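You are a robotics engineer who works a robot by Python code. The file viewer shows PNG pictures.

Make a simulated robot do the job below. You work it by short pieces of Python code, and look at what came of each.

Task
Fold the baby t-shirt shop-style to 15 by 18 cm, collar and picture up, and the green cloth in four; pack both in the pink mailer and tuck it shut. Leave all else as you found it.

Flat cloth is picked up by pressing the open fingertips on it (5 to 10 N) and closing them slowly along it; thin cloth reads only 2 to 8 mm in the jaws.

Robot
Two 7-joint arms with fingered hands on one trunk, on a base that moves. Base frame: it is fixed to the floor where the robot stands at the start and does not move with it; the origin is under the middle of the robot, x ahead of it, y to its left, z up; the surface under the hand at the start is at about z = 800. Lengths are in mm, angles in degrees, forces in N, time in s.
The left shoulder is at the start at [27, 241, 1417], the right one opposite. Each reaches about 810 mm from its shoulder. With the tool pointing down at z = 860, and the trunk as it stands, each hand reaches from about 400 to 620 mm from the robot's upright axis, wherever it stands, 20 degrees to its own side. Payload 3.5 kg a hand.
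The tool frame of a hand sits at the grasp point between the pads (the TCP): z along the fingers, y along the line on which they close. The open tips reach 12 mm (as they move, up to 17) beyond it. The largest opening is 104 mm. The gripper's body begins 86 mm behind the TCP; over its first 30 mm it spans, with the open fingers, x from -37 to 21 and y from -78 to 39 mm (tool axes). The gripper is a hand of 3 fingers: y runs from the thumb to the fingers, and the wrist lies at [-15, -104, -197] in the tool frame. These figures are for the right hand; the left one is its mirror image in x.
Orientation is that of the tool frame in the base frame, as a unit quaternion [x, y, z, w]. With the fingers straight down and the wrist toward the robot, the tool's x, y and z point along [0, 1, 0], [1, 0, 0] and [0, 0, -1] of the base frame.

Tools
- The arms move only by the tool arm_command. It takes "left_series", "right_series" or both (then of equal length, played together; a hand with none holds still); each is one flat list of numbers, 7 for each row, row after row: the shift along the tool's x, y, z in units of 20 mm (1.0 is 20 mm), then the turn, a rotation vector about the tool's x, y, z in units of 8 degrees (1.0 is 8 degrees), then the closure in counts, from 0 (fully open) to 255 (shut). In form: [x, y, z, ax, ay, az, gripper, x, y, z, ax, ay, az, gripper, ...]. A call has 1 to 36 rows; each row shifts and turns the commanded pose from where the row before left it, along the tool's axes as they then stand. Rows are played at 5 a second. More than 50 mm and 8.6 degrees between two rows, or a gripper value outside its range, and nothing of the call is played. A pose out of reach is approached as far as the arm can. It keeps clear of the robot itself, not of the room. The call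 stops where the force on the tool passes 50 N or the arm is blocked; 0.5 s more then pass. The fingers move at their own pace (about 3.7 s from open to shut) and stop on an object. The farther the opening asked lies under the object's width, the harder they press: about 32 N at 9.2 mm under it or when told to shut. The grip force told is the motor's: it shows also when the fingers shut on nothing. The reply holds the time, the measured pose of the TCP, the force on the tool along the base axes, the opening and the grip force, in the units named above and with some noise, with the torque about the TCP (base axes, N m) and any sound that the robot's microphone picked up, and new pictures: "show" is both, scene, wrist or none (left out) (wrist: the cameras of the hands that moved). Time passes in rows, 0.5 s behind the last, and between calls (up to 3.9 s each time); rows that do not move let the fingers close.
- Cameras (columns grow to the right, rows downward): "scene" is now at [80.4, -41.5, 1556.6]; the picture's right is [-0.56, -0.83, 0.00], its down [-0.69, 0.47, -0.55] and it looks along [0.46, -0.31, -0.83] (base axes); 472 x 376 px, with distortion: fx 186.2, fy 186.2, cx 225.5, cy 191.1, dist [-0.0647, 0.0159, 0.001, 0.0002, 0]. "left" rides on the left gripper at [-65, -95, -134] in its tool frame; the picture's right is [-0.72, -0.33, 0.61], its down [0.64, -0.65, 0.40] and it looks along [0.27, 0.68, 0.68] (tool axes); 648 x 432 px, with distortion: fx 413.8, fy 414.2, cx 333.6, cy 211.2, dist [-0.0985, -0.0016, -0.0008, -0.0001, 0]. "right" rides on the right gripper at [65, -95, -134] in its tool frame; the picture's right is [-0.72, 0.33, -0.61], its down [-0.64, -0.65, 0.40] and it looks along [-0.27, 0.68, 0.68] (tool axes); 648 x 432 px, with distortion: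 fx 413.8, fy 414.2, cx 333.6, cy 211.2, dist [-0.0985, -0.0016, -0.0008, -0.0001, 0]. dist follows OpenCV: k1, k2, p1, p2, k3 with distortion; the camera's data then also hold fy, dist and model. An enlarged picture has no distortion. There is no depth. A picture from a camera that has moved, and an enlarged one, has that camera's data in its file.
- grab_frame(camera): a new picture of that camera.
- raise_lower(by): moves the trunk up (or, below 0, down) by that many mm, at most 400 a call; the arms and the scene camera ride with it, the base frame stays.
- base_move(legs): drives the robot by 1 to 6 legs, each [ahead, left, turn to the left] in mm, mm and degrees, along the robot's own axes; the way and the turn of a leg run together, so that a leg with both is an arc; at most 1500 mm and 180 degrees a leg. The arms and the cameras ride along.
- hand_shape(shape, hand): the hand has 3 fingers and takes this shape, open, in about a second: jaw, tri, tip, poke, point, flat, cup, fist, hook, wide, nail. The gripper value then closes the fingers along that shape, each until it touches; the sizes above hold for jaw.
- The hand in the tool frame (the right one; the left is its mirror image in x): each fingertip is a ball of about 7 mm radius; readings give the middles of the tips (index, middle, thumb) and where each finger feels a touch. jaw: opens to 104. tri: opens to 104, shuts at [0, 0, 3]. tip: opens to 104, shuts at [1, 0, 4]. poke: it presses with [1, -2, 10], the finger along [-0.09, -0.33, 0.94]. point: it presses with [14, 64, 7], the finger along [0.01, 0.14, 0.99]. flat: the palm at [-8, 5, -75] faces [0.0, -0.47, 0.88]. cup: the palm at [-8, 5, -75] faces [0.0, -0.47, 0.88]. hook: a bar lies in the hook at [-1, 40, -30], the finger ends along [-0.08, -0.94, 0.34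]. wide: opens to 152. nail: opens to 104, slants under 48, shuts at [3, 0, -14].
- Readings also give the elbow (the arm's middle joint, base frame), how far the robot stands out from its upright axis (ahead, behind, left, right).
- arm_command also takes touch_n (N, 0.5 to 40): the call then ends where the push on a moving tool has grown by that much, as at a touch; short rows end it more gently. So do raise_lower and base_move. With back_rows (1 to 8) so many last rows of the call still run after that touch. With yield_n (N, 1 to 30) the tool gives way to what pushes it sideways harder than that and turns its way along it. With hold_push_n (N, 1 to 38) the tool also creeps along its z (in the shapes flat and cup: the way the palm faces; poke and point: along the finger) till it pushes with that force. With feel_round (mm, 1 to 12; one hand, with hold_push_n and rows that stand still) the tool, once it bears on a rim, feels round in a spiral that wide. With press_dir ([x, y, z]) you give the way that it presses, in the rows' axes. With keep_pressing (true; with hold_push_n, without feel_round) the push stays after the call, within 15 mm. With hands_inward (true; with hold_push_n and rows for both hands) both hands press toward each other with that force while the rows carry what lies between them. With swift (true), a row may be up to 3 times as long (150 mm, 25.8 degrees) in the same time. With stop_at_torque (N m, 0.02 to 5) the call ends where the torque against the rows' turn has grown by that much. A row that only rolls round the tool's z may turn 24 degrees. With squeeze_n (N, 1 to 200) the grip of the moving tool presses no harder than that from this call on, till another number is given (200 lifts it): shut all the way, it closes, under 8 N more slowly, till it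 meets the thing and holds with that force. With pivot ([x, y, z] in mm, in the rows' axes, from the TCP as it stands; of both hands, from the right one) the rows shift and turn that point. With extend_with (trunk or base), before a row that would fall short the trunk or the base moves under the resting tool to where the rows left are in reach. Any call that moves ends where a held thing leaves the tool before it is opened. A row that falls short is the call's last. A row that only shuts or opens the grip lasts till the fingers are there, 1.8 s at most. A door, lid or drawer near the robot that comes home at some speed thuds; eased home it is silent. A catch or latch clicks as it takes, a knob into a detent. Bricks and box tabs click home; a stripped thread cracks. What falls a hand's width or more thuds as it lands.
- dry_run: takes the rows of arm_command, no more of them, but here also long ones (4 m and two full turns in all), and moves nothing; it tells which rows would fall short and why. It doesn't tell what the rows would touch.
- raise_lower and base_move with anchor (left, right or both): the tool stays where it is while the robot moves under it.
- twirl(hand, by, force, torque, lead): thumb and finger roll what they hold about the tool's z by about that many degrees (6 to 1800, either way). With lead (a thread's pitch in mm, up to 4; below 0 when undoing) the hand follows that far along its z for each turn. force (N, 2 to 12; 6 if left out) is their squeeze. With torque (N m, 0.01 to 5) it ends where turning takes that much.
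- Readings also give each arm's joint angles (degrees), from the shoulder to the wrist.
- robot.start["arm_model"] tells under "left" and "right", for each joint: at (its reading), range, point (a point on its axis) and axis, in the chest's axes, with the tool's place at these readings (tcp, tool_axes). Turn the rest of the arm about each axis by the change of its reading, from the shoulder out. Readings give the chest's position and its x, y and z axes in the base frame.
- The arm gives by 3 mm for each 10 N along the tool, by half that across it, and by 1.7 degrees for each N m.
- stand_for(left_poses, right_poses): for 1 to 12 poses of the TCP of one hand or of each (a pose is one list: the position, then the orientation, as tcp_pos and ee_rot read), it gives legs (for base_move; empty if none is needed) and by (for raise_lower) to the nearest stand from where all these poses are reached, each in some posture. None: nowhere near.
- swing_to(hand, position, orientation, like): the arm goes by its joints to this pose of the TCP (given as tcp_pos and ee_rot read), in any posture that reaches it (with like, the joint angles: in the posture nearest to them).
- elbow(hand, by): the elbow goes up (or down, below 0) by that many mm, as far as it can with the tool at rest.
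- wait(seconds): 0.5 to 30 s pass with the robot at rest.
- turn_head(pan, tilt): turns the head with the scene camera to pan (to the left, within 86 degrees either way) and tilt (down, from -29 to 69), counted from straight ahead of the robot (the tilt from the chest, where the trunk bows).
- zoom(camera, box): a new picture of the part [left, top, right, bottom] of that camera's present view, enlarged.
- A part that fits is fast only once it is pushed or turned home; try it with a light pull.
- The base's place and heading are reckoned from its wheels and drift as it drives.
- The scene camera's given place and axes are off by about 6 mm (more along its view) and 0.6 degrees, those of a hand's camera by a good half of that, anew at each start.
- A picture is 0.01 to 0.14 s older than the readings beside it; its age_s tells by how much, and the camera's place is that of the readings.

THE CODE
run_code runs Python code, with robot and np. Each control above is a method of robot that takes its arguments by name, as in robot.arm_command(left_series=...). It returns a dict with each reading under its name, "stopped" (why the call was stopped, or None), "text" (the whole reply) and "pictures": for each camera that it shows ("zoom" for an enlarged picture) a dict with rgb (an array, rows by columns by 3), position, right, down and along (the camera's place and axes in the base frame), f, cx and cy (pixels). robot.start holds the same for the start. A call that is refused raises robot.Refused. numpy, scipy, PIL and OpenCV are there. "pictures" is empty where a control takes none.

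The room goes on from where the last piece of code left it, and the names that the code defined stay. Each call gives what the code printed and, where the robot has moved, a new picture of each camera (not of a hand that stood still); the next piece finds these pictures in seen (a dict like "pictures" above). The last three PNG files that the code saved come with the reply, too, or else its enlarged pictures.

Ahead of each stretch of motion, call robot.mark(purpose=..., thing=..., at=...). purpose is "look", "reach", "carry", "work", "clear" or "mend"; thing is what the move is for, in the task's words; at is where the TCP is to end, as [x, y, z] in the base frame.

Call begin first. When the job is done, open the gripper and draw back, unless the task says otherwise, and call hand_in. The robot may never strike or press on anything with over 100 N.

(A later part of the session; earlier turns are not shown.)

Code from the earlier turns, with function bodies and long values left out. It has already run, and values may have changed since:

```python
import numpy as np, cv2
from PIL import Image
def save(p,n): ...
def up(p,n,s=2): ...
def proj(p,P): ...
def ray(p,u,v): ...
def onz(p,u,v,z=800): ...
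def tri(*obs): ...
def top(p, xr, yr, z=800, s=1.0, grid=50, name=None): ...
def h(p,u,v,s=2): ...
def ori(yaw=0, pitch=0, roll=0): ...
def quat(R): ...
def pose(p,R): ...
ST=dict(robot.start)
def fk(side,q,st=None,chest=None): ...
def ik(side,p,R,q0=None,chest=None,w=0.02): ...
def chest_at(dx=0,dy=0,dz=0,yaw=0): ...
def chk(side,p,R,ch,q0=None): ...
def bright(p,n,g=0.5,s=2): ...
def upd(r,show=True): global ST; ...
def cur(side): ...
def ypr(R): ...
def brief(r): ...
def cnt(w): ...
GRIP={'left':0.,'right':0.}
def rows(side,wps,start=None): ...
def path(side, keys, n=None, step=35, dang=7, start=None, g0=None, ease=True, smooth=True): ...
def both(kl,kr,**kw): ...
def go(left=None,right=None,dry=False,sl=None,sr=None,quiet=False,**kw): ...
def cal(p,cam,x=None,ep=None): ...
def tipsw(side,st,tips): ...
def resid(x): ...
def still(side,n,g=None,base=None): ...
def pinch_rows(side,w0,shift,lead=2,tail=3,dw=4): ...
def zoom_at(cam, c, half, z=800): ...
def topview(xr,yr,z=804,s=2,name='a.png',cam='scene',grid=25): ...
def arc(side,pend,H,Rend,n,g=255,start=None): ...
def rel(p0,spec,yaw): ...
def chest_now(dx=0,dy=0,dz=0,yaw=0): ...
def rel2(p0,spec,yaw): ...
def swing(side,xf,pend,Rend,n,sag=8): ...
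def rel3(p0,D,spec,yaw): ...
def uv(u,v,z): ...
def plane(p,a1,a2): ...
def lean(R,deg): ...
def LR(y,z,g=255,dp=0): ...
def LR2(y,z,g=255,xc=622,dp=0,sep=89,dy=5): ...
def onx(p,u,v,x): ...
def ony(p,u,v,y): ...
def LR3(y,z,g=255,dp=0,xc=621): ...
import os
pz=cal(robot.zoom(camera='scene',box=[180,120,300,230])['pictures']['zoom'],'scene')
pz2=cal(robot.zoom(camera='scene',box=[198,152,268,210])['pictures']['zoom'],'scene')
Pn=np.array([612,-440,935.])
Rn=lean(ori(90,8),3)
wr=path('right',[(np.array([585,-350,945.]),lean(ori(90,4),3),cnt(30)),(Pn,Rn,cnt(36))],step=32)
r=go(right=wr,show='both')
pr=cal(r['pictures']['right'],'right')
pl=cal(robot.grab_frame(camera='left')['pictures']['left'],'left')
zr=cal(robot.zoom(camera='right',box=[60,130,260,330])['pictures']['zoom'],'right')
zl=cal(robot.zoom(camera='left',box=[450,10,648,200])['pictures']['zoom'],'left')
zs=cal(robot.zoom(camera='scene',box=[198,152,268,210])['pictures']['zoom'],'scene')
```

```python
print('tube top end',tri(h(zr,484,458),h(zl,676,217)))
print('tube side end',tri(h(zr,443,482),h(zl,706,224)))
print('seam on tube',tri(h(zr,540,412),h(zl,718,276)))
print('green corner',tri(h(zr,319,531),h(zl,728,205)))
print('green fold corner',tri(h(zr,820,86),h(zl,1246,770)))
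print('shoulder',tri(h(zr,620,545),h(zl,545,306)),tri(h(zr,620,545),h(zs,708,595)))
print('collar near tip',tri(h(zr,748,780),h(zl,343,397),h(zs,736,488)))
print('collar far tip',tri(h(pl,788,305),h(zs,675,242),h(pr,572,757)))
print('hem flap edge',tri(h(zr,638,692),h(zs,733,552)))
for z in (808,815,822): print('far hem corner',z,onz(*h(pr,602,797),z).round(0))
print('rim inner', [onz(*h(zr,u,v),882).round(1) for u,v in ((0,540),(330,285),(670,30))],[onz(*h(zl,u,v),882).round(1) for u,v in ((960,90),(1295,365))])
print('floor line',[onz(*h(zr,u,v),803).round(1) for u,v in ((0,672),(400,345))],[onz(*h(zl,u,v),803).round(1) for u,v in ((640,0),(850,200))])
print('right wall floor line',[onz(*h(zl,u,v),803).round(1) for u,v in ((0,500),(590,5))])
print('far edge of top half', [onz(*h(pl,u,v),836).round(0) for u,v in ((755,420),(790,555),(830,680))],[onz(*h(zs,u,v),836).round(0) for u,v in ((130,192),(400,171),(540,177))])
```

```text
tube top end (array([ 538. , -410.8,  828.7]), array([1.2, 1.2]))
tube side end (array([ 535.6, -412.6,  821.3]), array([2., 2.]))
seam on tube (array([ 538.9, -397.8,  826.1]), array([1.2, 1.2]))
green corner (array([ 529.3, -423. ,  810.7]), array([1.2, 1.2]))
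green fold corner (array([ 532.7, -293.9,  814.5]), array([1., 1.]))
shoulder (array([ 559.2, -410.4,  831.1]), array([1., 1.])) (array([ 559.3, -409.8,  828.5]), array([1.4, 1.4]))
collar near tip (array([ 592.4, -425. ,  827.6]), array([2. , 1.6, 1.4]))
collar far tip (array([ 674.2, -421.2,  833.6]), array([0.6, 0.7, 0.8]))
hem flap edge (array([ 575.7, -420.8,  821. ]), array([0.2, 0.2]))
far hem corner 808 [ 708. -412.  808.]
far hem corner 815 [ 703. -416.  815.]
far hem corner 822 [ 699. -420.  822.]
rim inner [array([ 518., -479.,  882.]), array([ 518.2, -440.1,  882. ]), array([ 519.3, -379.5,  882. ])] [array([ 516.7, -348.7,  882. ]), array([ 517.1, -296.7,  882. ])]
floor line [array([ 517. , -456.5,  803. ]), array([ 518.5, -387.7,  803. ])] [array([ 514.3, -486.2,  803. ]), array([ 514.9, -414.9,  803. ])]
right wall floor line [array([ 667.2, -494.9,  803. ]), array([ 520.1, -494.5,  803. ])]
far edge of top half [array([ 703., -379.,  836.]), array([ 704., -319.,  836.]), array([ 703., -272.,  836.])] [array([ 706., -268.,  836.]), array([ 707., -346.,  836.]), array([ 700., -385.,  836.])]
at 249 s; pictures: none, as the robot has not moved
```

```python
robot.mark(purpose='reach',thing='baby t-shirt',at=[528.5,-393,828])
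r=upd(robot.hand_shape(shape='tip',hand='right')); GRIP['right']=0
print(ST['right_fingertips'],ST['right_gripper_width'])
Rp=lean(ori(90,2),-12); g=cnt(14)
keys=[(np.array([560,-405,915.]),lean(ori(90,4),-7),cnt(30)),(np.array([538,-393,872.]),Rp,g),(np.array([532,-393,848.]),Rp,g)]
wr=path('right',keys,n=13); wr=[(p,R,g) for p,R,_ in wr]
go(right=wr,dry=True); print(chk('right',keys[-1][0],Rp,chest_now(),q0=ST['right_joint angles']))
```

```text
t 249.9 stopped: None
  left [667.5, -266.4, 938.9] ypr [-77.3, 1.6, 6.9] F [0.1, -0.6, -0.2] w 24.3 gf 0.1 q [76, 21, -66, 74, 81, -63, -35] elb [427.0, 24.0, 1102.0]
  right [612.1, -439.9, 935.0] ypr [90.5, 8.1, -3.3] F [-0.8, -0.4, 0.1] w 98.5 gf 0.0 q [71, 39, -63, 81, 105, -68, -61] elb [375.0, -711.0, 1098.0]
[[2.0, 58.1, 2.6], [-9.2, -5.0, -43.6], [0.3, -58.7, 2.3]] 98.5
every row is in reach
right fingertips at the last pose, as now bent (base frame): [[532.0, -335.0, 847.0], [551.0, -399.0, 888.0], [532.0, -452.0, 844.0]]
right [ 532. -393.  848.] q=[65.0, 34.0, -71.0, 84.0, 101.0, -67.0, -48.0] err=0.0,0.0 elbow=[376.0, -686.0, 1063.0] wrist=[587.0, -505.0, 1034.0]
at 250 s; pictures: scene, right
```

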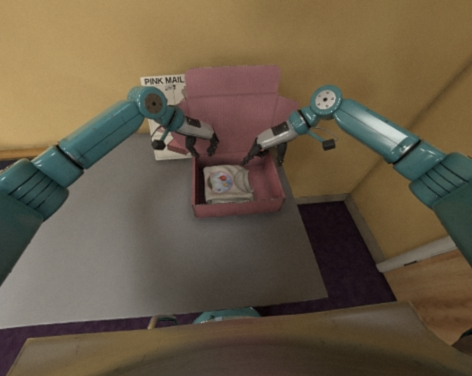

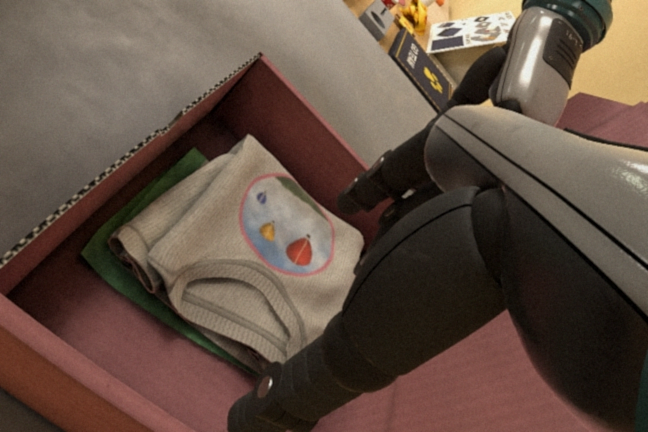

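```python
r=go(right=wr,show='both',touch_n=None) if False else go(right=wr,show='both')
print(ST['right_fingertips'])
pr=cal(r['pictures']['right'],'right'); up(pr,'r.png',2)
zl=cal(robot.zoom(camera='left',box=[450,0,648,190])['pictures']['zoom'],'left'); up(zl,'l.png',2)
```

```text
t 252.9 stopped: None
  left [667.5, -266.3, 938.9] ypr [-77.3, 1.6, 6.9] F [0.2, -0.6, -0.5] w 24.3 gf 0.0 q [76, 21, -66, 74, 81, -62, -35] elb [427.0, 24.0, 1103.0]
  right [532.1, -392.6, 847.8] ypr [89.5, 2.1, 12.1] F [-1.2, 0.8, -0.8] w 11.7 gf 0.0 q [65, 34, -71, 84, 101, -67, -49] elb [375.0, -685.0, 1064.0]
  > right joints allow a turn about the tool's z of: [200.0, -110.0]
[[0.7, 13.7, 3.9], [-9.0, -3.3, -46.7], [0.6, -15.0, 3.4]]
at 253 s; pictures: scene, right, r.png, l.png
```

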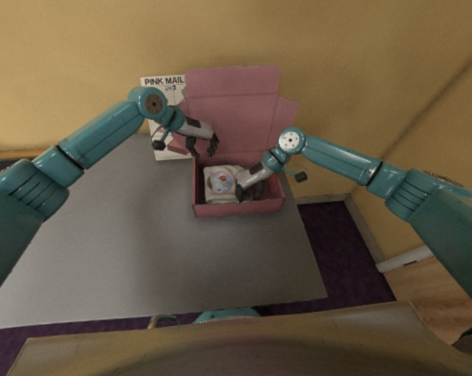

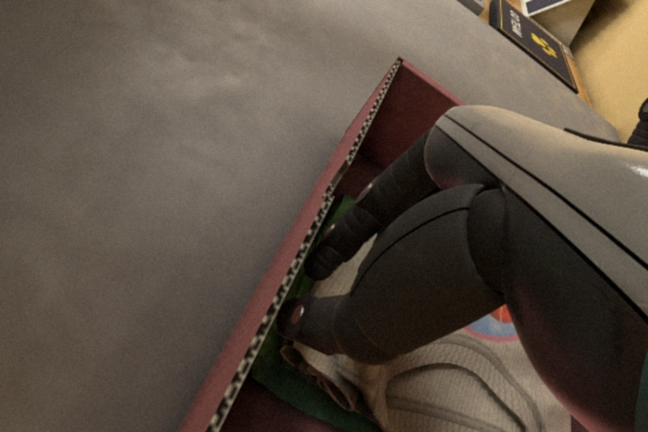

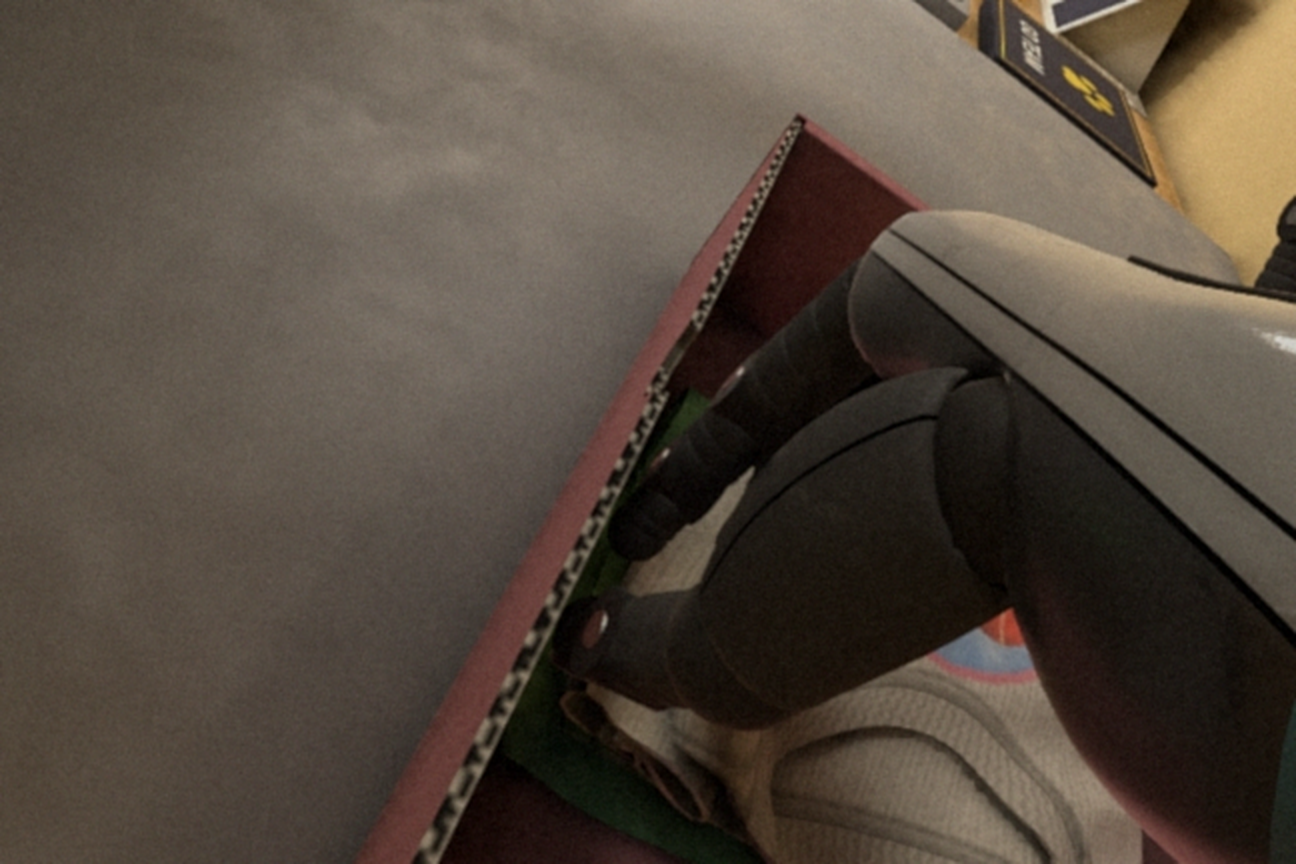

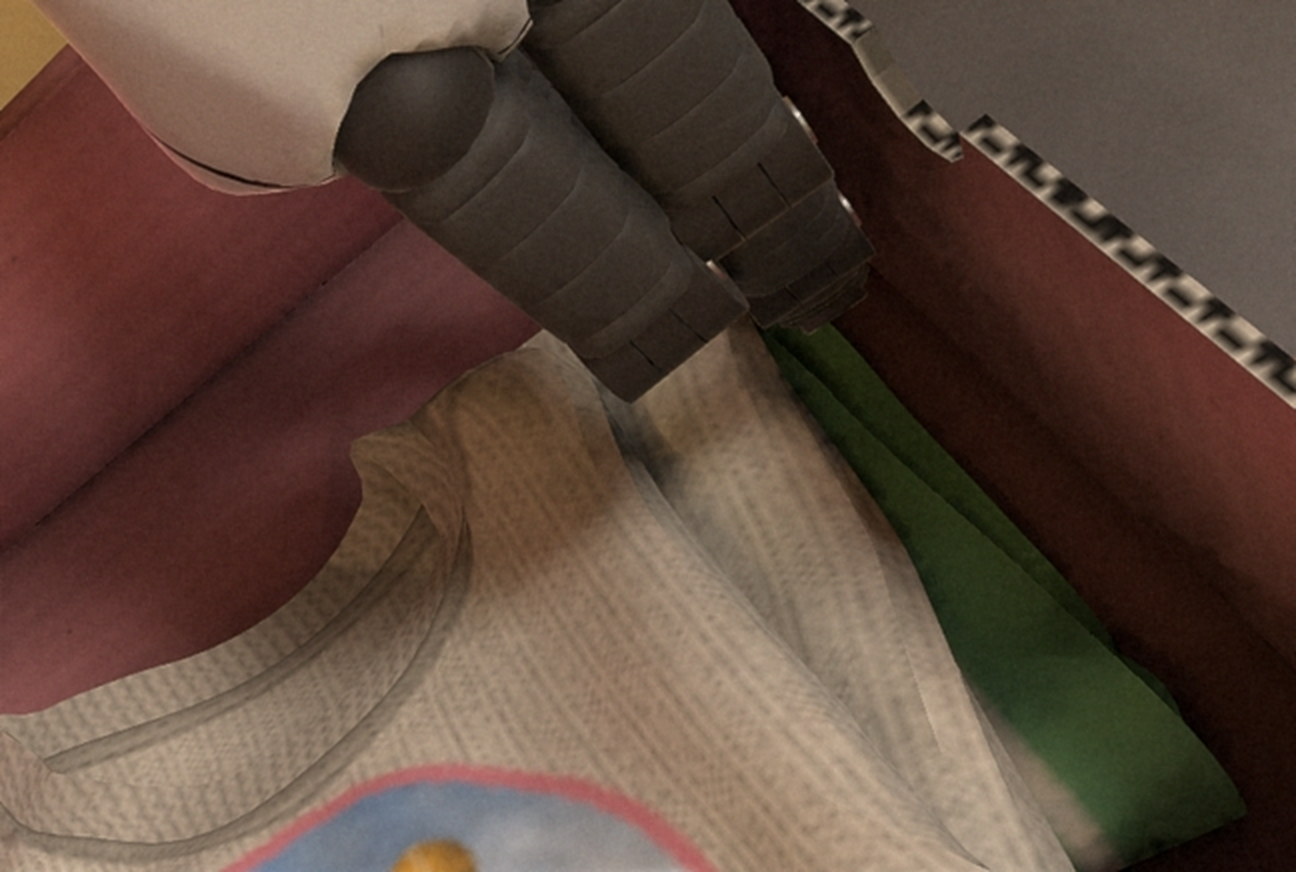

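```python
g=GRIP['right']
robot.mark(purpose='work',thing='baby t-shirt',at=[553,-390,828])
pts=[(530,-391,839),(529.5,-390,831),(530,-390,827.8),(535,-390,827.6),(541,-390,827.6),(547,-390,827.8),(551,-390,828),(553,-390,828)]
wr=[(np.array(p,float),Rp,g) for p in pts]
r=go(right=wr,show='both')
pr=cal(r['pictures']['right'],'right'); up(pr,'r.png',2)
zl=cal(robot.zoom(camera='left',box=[450,0,648,190])['pictures']['zoom'],'left'); up(zl,'l.png',2)
zs=cal(robot.zoom(camera='scene',box=[198,152,268,210])['pictures']['zoom'],'scene'); up(zs,'z.png',2)
```

```text
t 254.8 stopped: None
  left [667.5, -266.4, 938.9] ypr [-77.3, 1.6, 6.9] F [0.5, -0.7, -0.3] w 24.3 gf 0.0 q [76, 21, -66, 74, 81, -62, -35] elb [427.0, 24.0, 1103.0]
  right [553.4, -390.7, 828.4] ypr [89.6, 1.6, 12.2] F [-1.3, 0.9, -1.0] w 11.7 gf 0.0 q [65, 29, -71, 74, 101, -69, -54] elb [385.0, -663.0, 1057.0]
  > right joints allow a turn about the tool's z of: [190.0, -50.0]
at 255 s; pictures: scene, right, r.png, l.png, z.png
```

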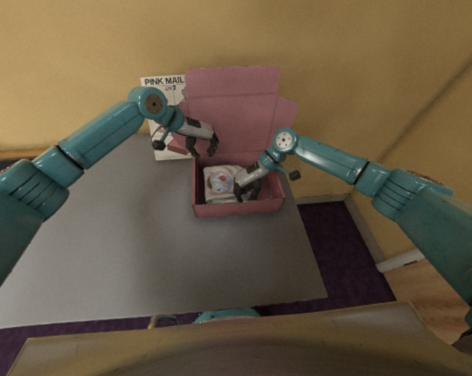

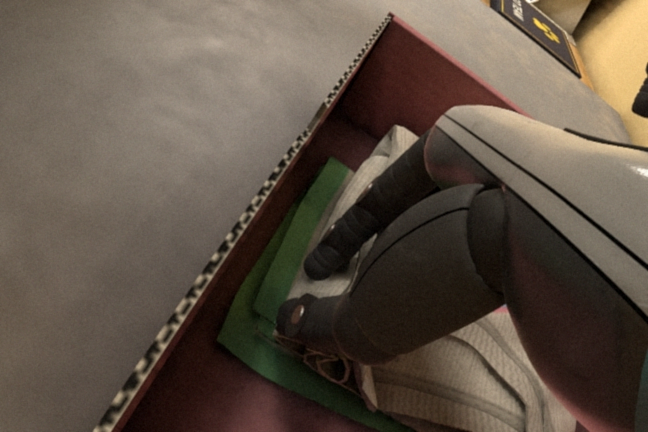

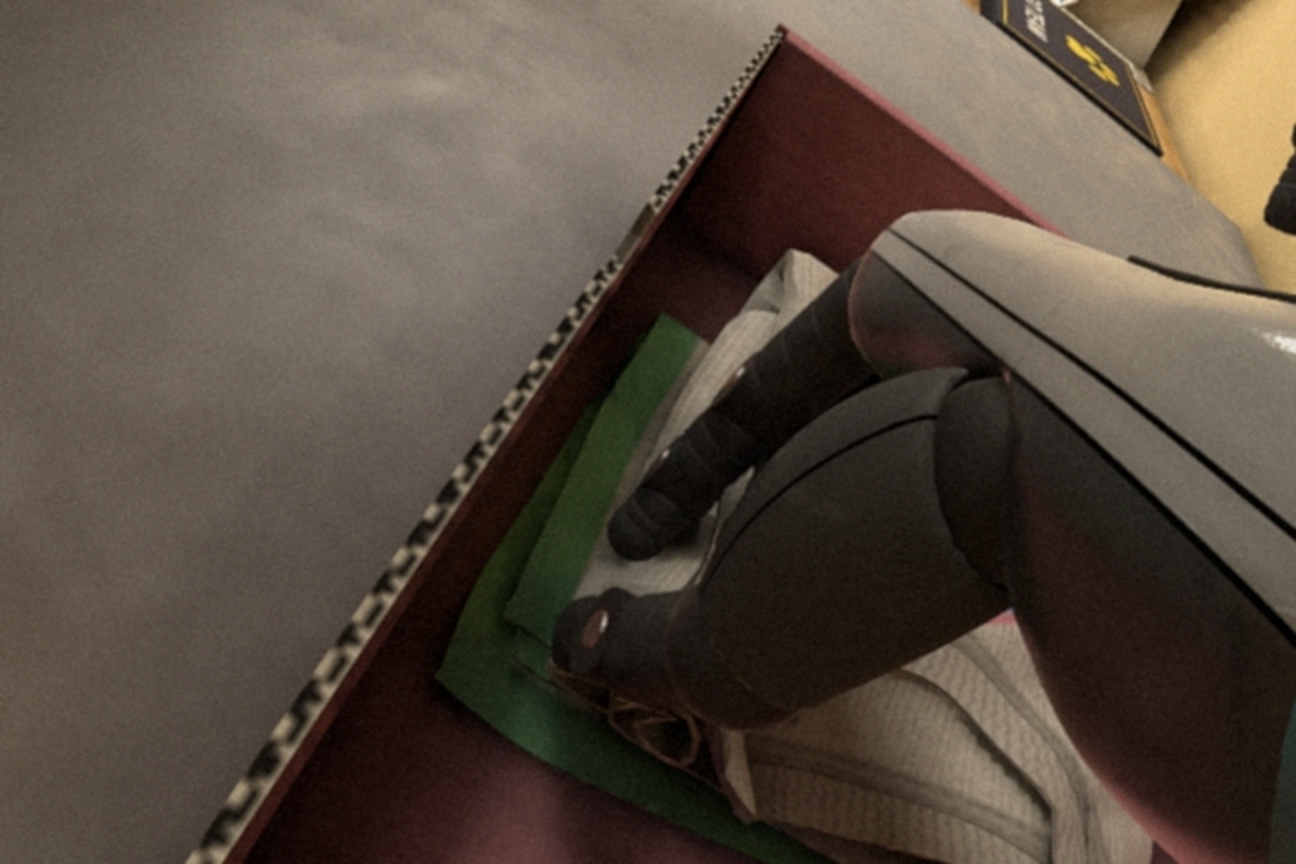

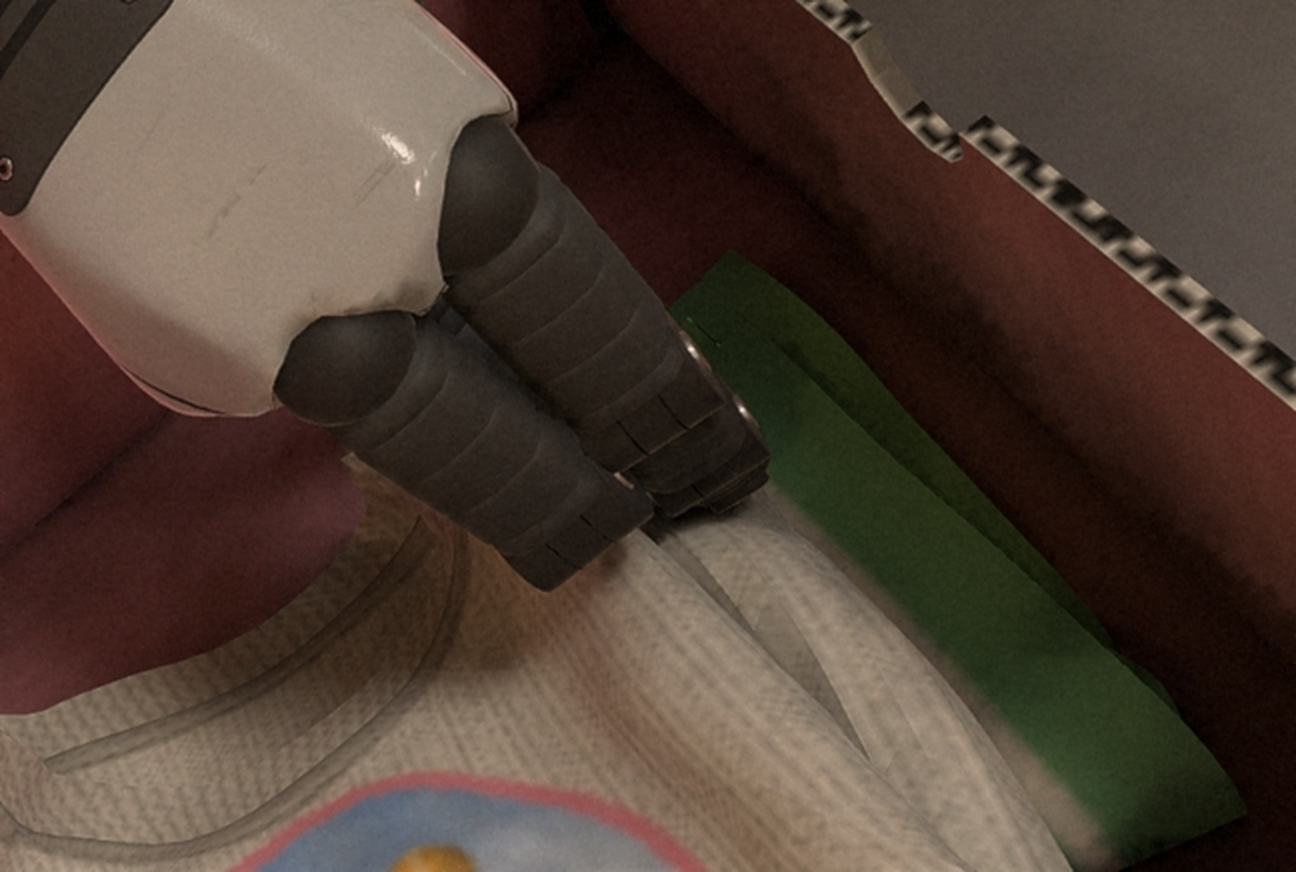

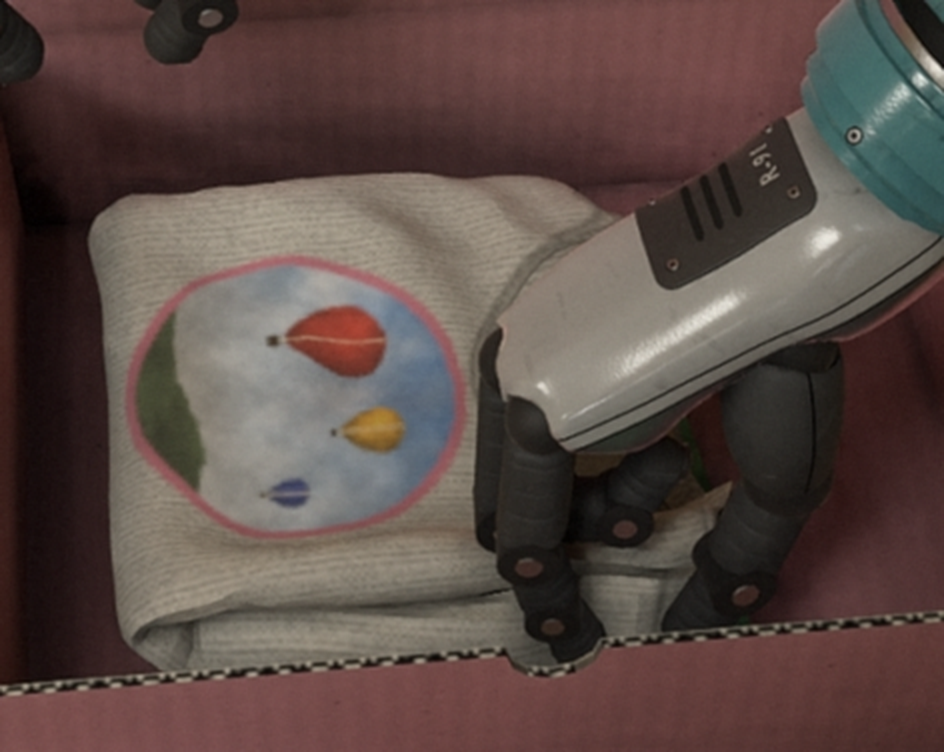

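```python
robot.mark(purpose='clear',thing='baby t-shirt',at=[590,-440,930])
keys=[(np.array([552,-390,850.]),Rp,g),(np.array([562,-402,895.]),lean(ori(90,4),-7),g),(np.array([590,-440,932.]),lean(ori(90,6),0),g)]
wr=path('right',keys,step=18)
r=go(right=wr,show='both')
pr=cal(r['pictures']['right'],'right'); up(pr,'r.png',2)
zl=cal(robot.zoom(camera='left',box=[450,10,648,200])['pictures']['zoom'],'left'); up(zl,'l.png',2)
top(pr,(500,745),(-500,-215),z=822,s=3.3,grid=25,name='b.png')
```

```text
t 257.3 stopped: None
  left [667.5, -266.4, 938.9] ypr [-77.3, 1.6, 6.9] F [0.2, -0.4, -0.6] w 24.3 gf 0.0 q [76, 21, -66, 74, 81, -62, -35] elb [427.0, 24.0, 1102.0]
  right [590.3, -440.9, 931.5] ypr [90.1, 6.2, 0.1] F [-0.5, 0.3, 0.2] w 11.7 gf 0.0 q [71, 41, -64, 85, 104, -70, -57] elb [371.0, -717.0, 1099.0]
  > right joints allow a turn about the tool's z of: [200.0, -120.0]
at 257 s; pictures: scene, right, r.png, l.png, b.png
```

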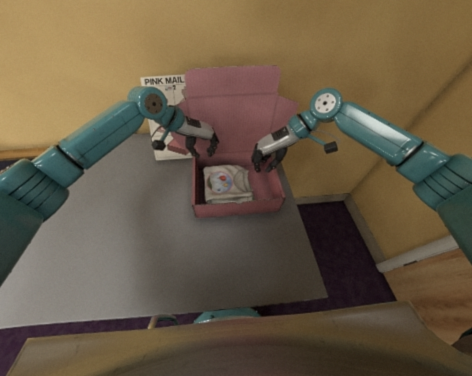

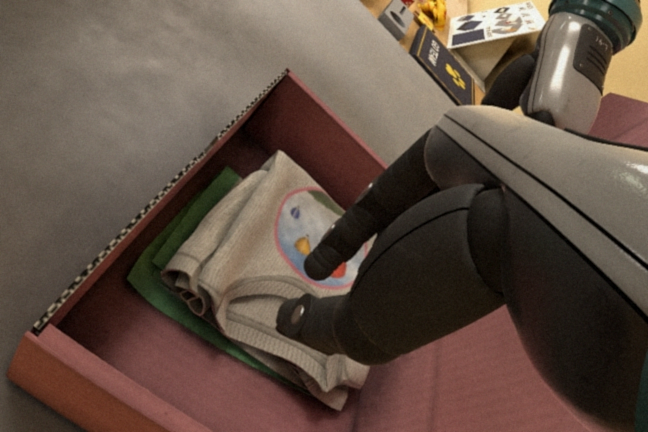

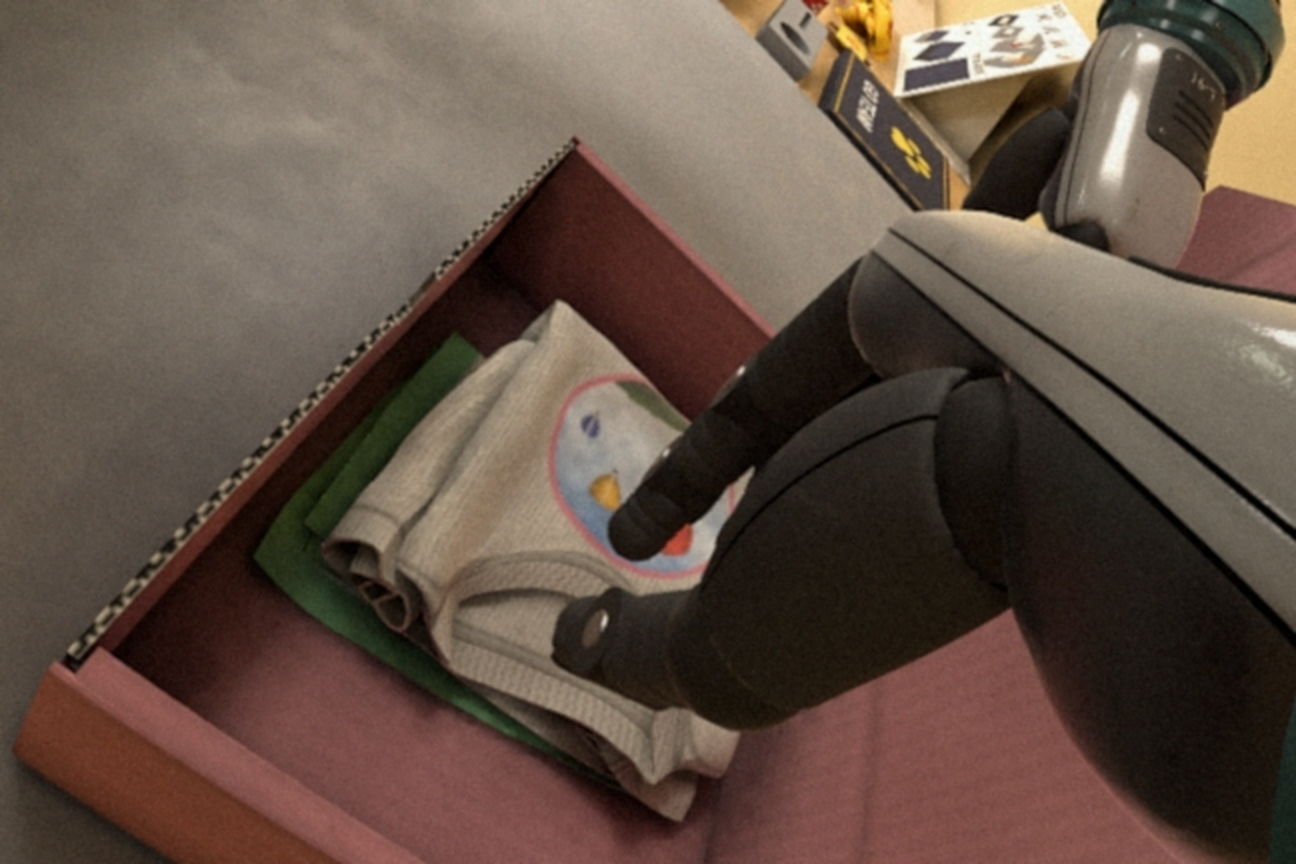

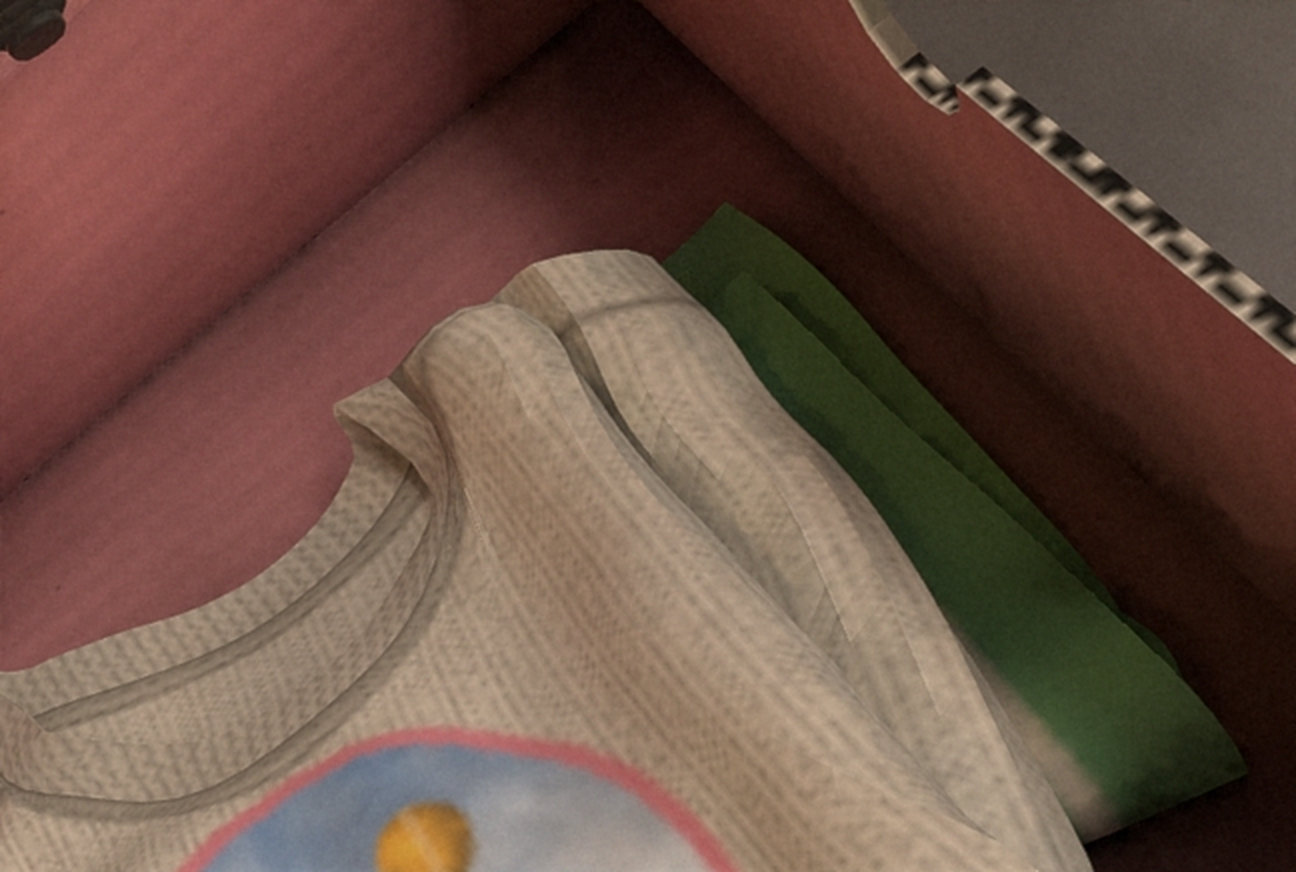

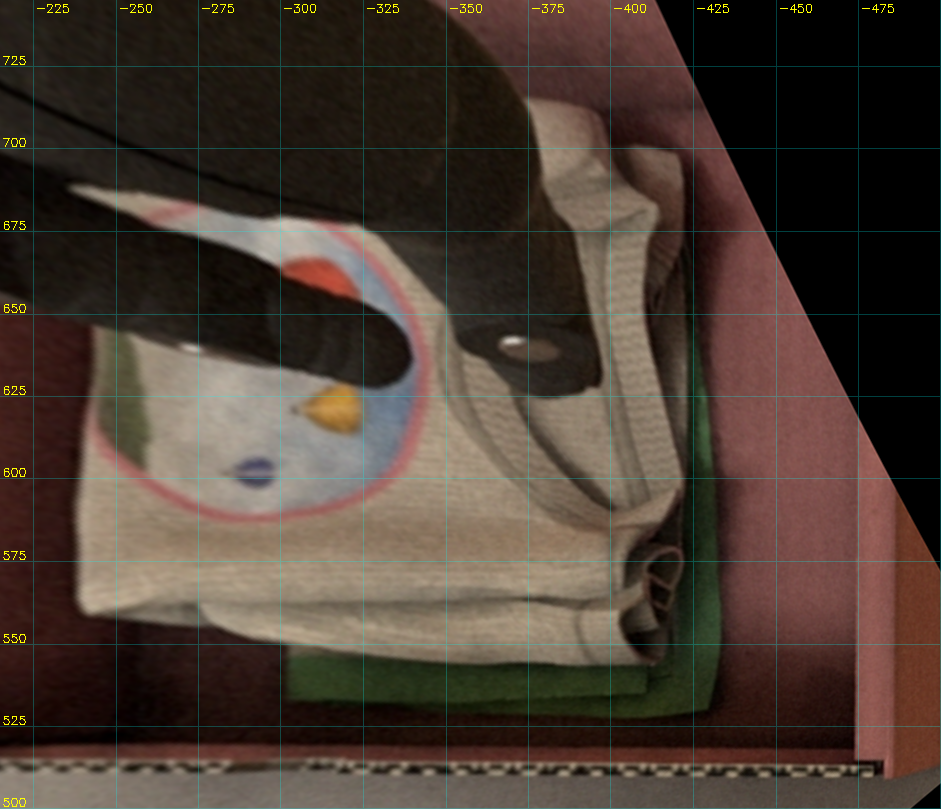

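```python
def front(p,yr,zr_,x,s=2,grid=25,name='a.png'):
    zs_=np.arange(zr_[1],zr_[0],-1/s); ys=np.arange(yr[1],yr[0],-1/s)
    Z,Y=np.meshgrid(zs_,ys,indexing='ij')
    uv=proj(p,np.stack([np.full_like(Z,x),Y,Z],-1)).astype(np.float32)
    im=cv2.remap(np.asarray(p['rgb']).astype(np.uint8),uv[...,0],uv[...,1],cv2.INTER_CUBIC)
    ov=im.copy()
    for z in np.arange(np.ceil(zr_[0]/grid)*grid,zr_[1]+1,grid):
        r_=int(round((zr_[1]-z)*s)); cv2.line(ov,(0,r_),(im.shape[1],r_),(0,255,255),1)
    for y in np.arange(np.ceil(yr[0]/grid)*grid,yr[1]+1,grid):
        c=int(round((yr[1]-y)*s)); cv2.line(ov,(c,0),(c,im.shape[0]),(0,255,255),1)
    im=cv2.addWeighted(im,0.8,ov,0.2,0)
    for z in np.arange(np.ceil(zr_[0]/grid)*grid,zr_[1]+1,grid):
        cv2.putText(im,str(int(z)),(2,int(round((zr_[1]-z)*s))-2),0,0.4,(255,255,0),1)
    for y in np.arange(np.ceil(yr[0]/grid)*grid,yr[1]+1,grid):
        cv2.putText(im,str(int(y)),(int(round((yr[1]-y)*s))+2,12),0,0.4,(255,255,0),1)
    Image.fromarray(im).save(name)
zL=cal(robot.zoom(camera='scene',box=[150,55,315,185])['pictures']['zoom'],'scene')
front(zL,(-600,-125),(850,1200),729,s=2.4)
up(zL,'z.png',2)
print(sorted(os.listdir('pics'))[-12:], len(os.listdir('pics')))
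```

```text
['375_scene.json', '375_scene.png', '376_zoom.json', '376_zoom.png', '377_left.json', '377_left.png', '377_right.json', '377_right.png', '377_scene.json', '377_scene.png', '378_zoom.json', '378_zoom.png'] 836
at 257 s; pictures: a.png, z.png
```

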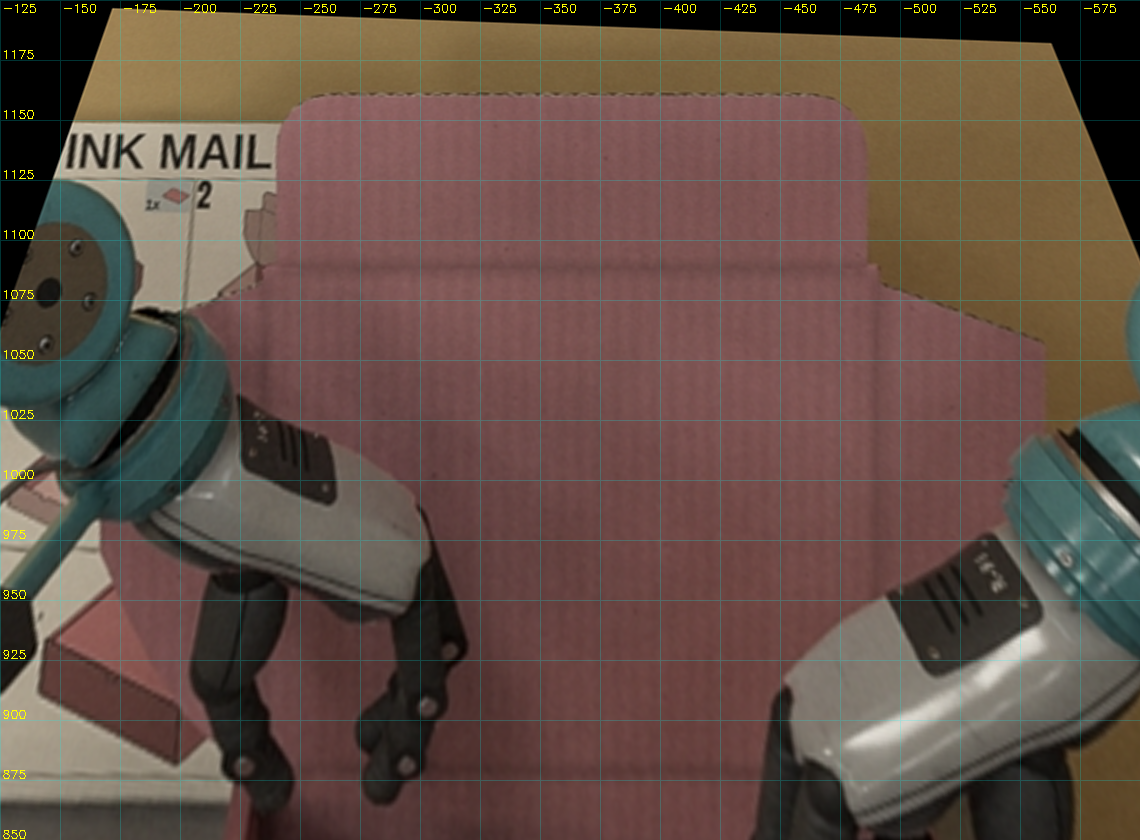

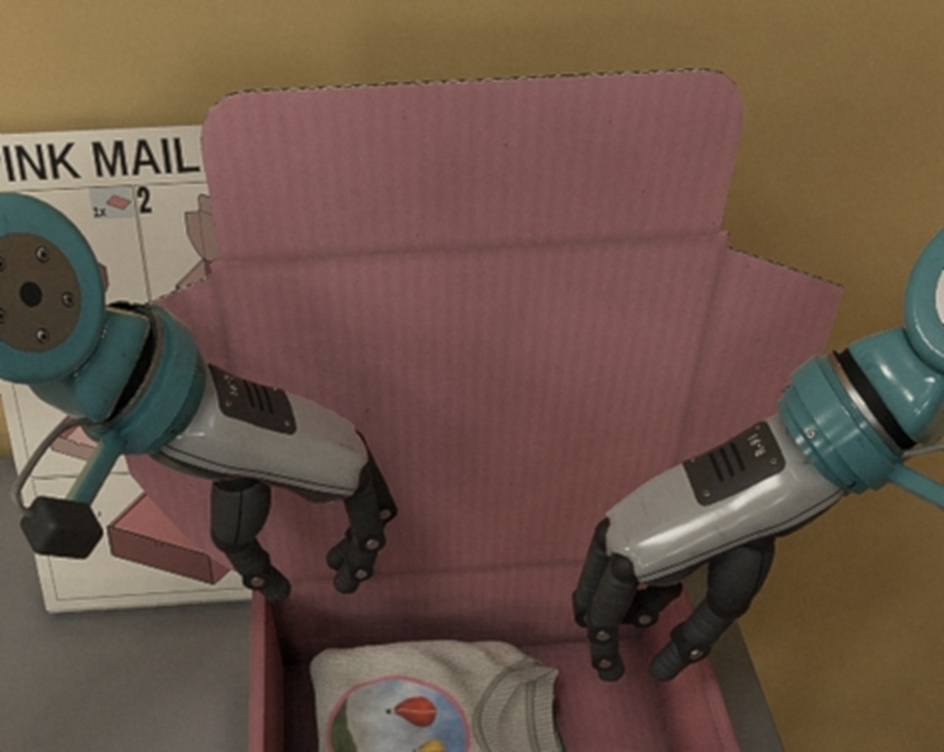

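```python
import glob,json
fs=sorted(glob.glob('pics/*zoom.png'))
print(len(fs),fs[:30])
ims=[Image.open(f).convert('RGB').resize((236,188)) for f in fs[:30]]
W=Image.new('RGB',(236*6,188*5))
from PIL import ImageDraw
for i,im in enumerate(ims):
    ImageDraw.Draw(im).text((3,3),fs[i][5:-4],fill=(255,255,0)); W.paste(im,(236*(i%6),188*(i//6)))
W.save('a.png')
```

```text
122 ['pics/002_zoom.png', 'pics/003_zoom.png', 'pics/004_zoom.png', 'pics/005_zoom.png', 'pics/006_zoom.png', 'pics/007_zoom.png', 'pics/008_zoom.png', 'pics/009_zoom.png', 'pics/010_zoom.png', 'pics/011_zoom.png', 'pics/017_zoom.png', 'pics/018_zoom.png', 'pics/026_zoom.png', 'pics/032_zoom.png', 'pics/033_zoom.png', 'pics/036_zoom.png', 'pics/040_zoom.png', 'pics/044_zoom.png', 'pics/046_zoom.png', 'pics/047_zoom.png', 'pics/048_zoom.png', 'pics/052_zoom.png', 'pics/054_zoom.png', 'pics/055_zoom.png', 'pics/061_zoom.png', 'pics/062_zoom.png', 'pics/064_zoom.png', 'pics/071_zoom.png', 'pics/075_zoom.png', 'pics/077_zoom.png']
at 257 s; pictures: a.png
```

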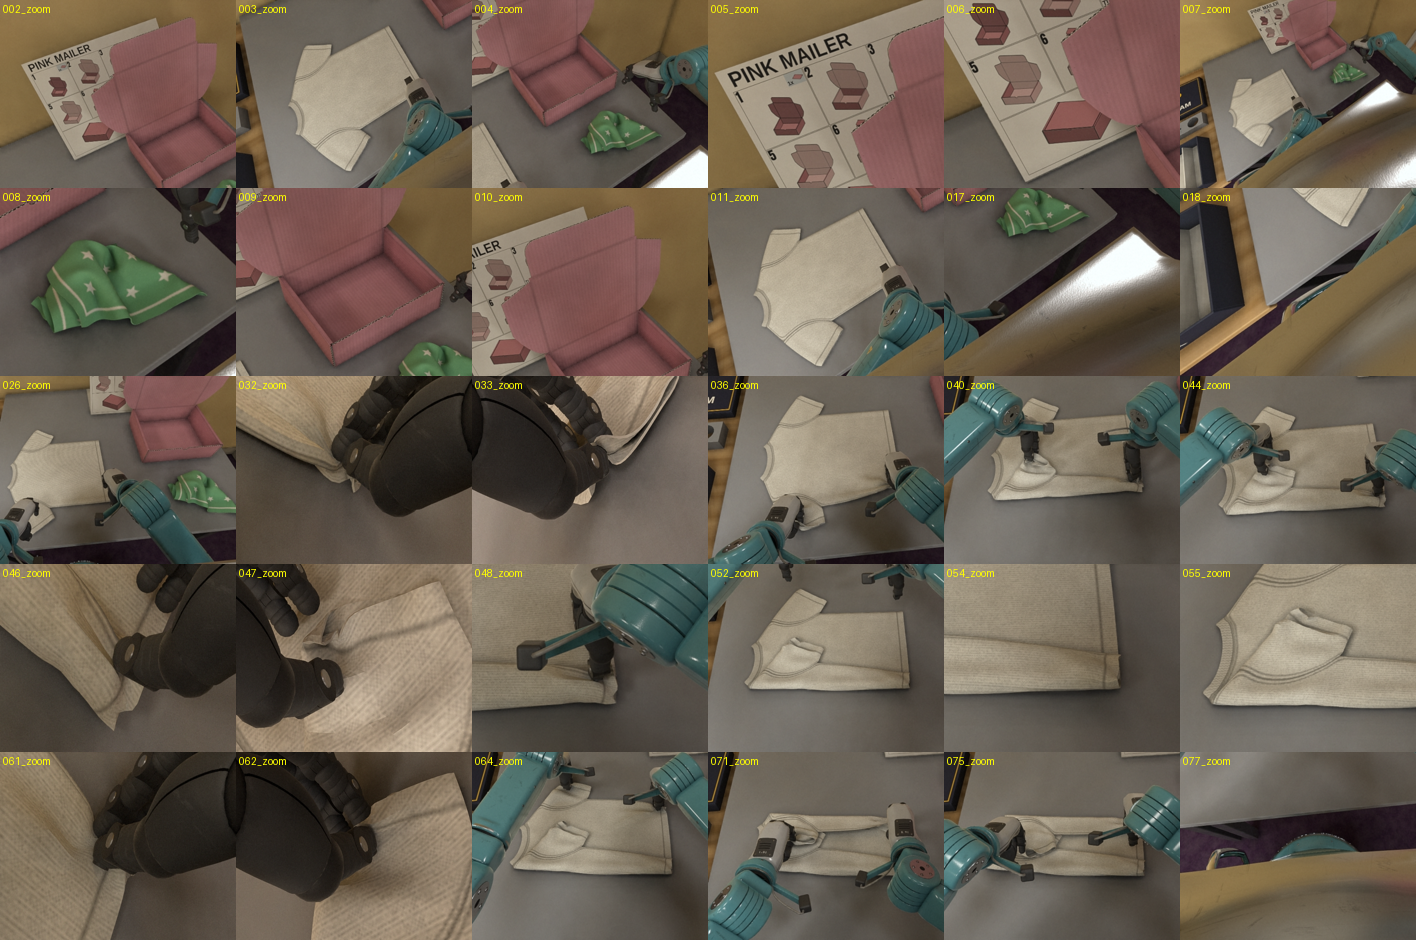

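```python
YC=-362.5; HX,HZ=728.,879.
def caps(w):
    # right hand, jaw shape, tool frame: list of (name,a,b,r)
    t=(w+14)/2; k=(t-9)/50.
    out=[]
    for nm,x0,x1 in (('idx',6,9),('mid',-11,-14)):
        tip=np.array([x0,t,3.7]); dip=np.array([x0,16+k*47,-3-6*k]); pip=np.array([(x0+x1)/2,25+k*32,-27-8*k]); mcp=np.array([x1,24,-76.])
        out+=[(nm,tip,dip,7.5),(nm,dip,pip,9),(nm,pip,mcp,10.5)]
    tip=np.array([0,-t-1,2.7]); dip=np.array([0,-26-k*34,-3-12*k]); ip=np.array([0,-37-k*17,-35-8*k]); b=np.array([0,-33,-87.])
    out+=[('th',tip,dip,7.5),('th',dip,ip,10),('th',ip,b,14)]
    out+=[('body',np.array([6,20,-98.]),np.array([2,-50,-125.]),18),('body',np.array([-20,20,-98.]),np.array([-20,-50,-125.]),18),
          ('wrist',np.array([-15,-65,-147.]),np.array([-15,-104,-197.]),45),('cam',np.array([65,-95,-134.]),np.array([30,-85,-160.]),20)]
    return out
def hand_pts(P,R,w,side='right'):
    L=[]
    for nm,a,b,r_ in caps(w):
        for s in np.linspace(0,1,7):
            q=a+(b-a)*s
            if side=='left': q=q*[-1,1,1]
            L.append((nm,P+R@q,r_))
    return L
from matplotlib.path import Path as MPath
def polyd(poly,uv):
    poly=np.array(poly,float); a=poly; b=np.roll(poly,-1,0); d=b-a
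    t=np.clip(((uv[:,None,:]-a)*d).sum(-1)/(d*d).sum(-1),0,1); dist=np.linalg.norm(uv[:,None,:]-(a+t[...,None]*d),axis=-1).min(1)
    return np.where(MPath(poly).contains_points(uv),0,dist)
FLAP=[(3,0),(26,35),(56,55),(89,68),(110,70),(178,70),(204,0)]
def lidax(phi):
    f=np.radians(phi); return np.array([-np.cos(f),0,np.sin(f)]),np.array([-np.sin(f),0,-np.cos(f)])
def plate(pts,O,e1,e2,poly):
    X=np.array([p[1] for p in pts])-O; rr=np.array([p[2] for p in pts]); n=np.cross(e1,e2)
    uv=np.c_[X@e1,X@e2]; return np.hypot(polyd(poly,uv),X@n)-rr-1.5
def clear(P,R,w,phi,beta,bt=8):
    pts=hand_pts(P,R,w); d,n=lidax(phi); O=np.array([HX+1.5,YC,HZ]); nm=np.array([p[0] for p in pts])
    lid=plate(pts,O,d,np.array([0,1.,0]),[(0,-127),(210,-127),(210,127),(0,127)])
    b=np.radians(bt); tk=plate(pts,O+210*d,d*np.cos(b)+n*np.sin(b),np.array([0,1.,0]),[(0,-123),(73,-123),(73,123),(0,123)])
    b=np.radians(beta); fl=plate(pts,O+[0,-127.5,0],d,np.array([0,-1.,0])*np.cos(b)+n*np.sin(b),FLAP)
    f=lambda v,m:round(float(v[m].min()),1)
    fing=(nm=='idx')|(nm=='mid'); rest=~fing&(nm!='th')
    return dict(lid_f=f(lid,fing),lid_o=f(lid,~fing),tuck=f(tk,nm==nm),flap_th=f(fl,nm=='th'),flap_f=f(fl,fing),flap_b=f(fl,rest))
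def beta_of(P,R,w,phi):
    for b in np.arange(170,-40,-2.):
        if clear(P,R,w,phi,b)['flap_th']<0: return b+2
    return None
def fromthumb(T,R,w): return np.array(T,float)-R@np.array([0,-(w+14)/2-1,2.7])
for T,yaw,L,w in [((750,-528,1040),128,33,70),((738,-528,1040),116,33,70),((722,-526,1040),102,33,68),((708,-520,1040),90,33,60),((700,-512,1040),86,33,45),((697,-503,1040),88,33,25),((697,-497,1040),90,33,4)]:
    R=lean(ori(yaw,0),L); P=fromthumb(T,R,w); b=beta_of(P,R,w,90)
    print(P.round(0),yaw,'beta',b,clear(P,R,w,90,max(b or 0,0)))
    ch=chest_now(); print('   ',chk('right',P.round(0),R,ch,q0=ST['right_joint angles']))
    print('   ',chk('left',(P*[1,-1,1]+[0,2*YC,0]).round(0),lean(ori(-yaw,0),L),ch,q0=ST['left_joint angles']))
```

```text
Traceback (most recent call last):
  File "code113", line 22, in <module>
    from matplotlib.path import Path as MPath
ModuleNotFoundError: No module named 'matplotlib'
at 257 s; pictures: none, as the robot has not moved
```

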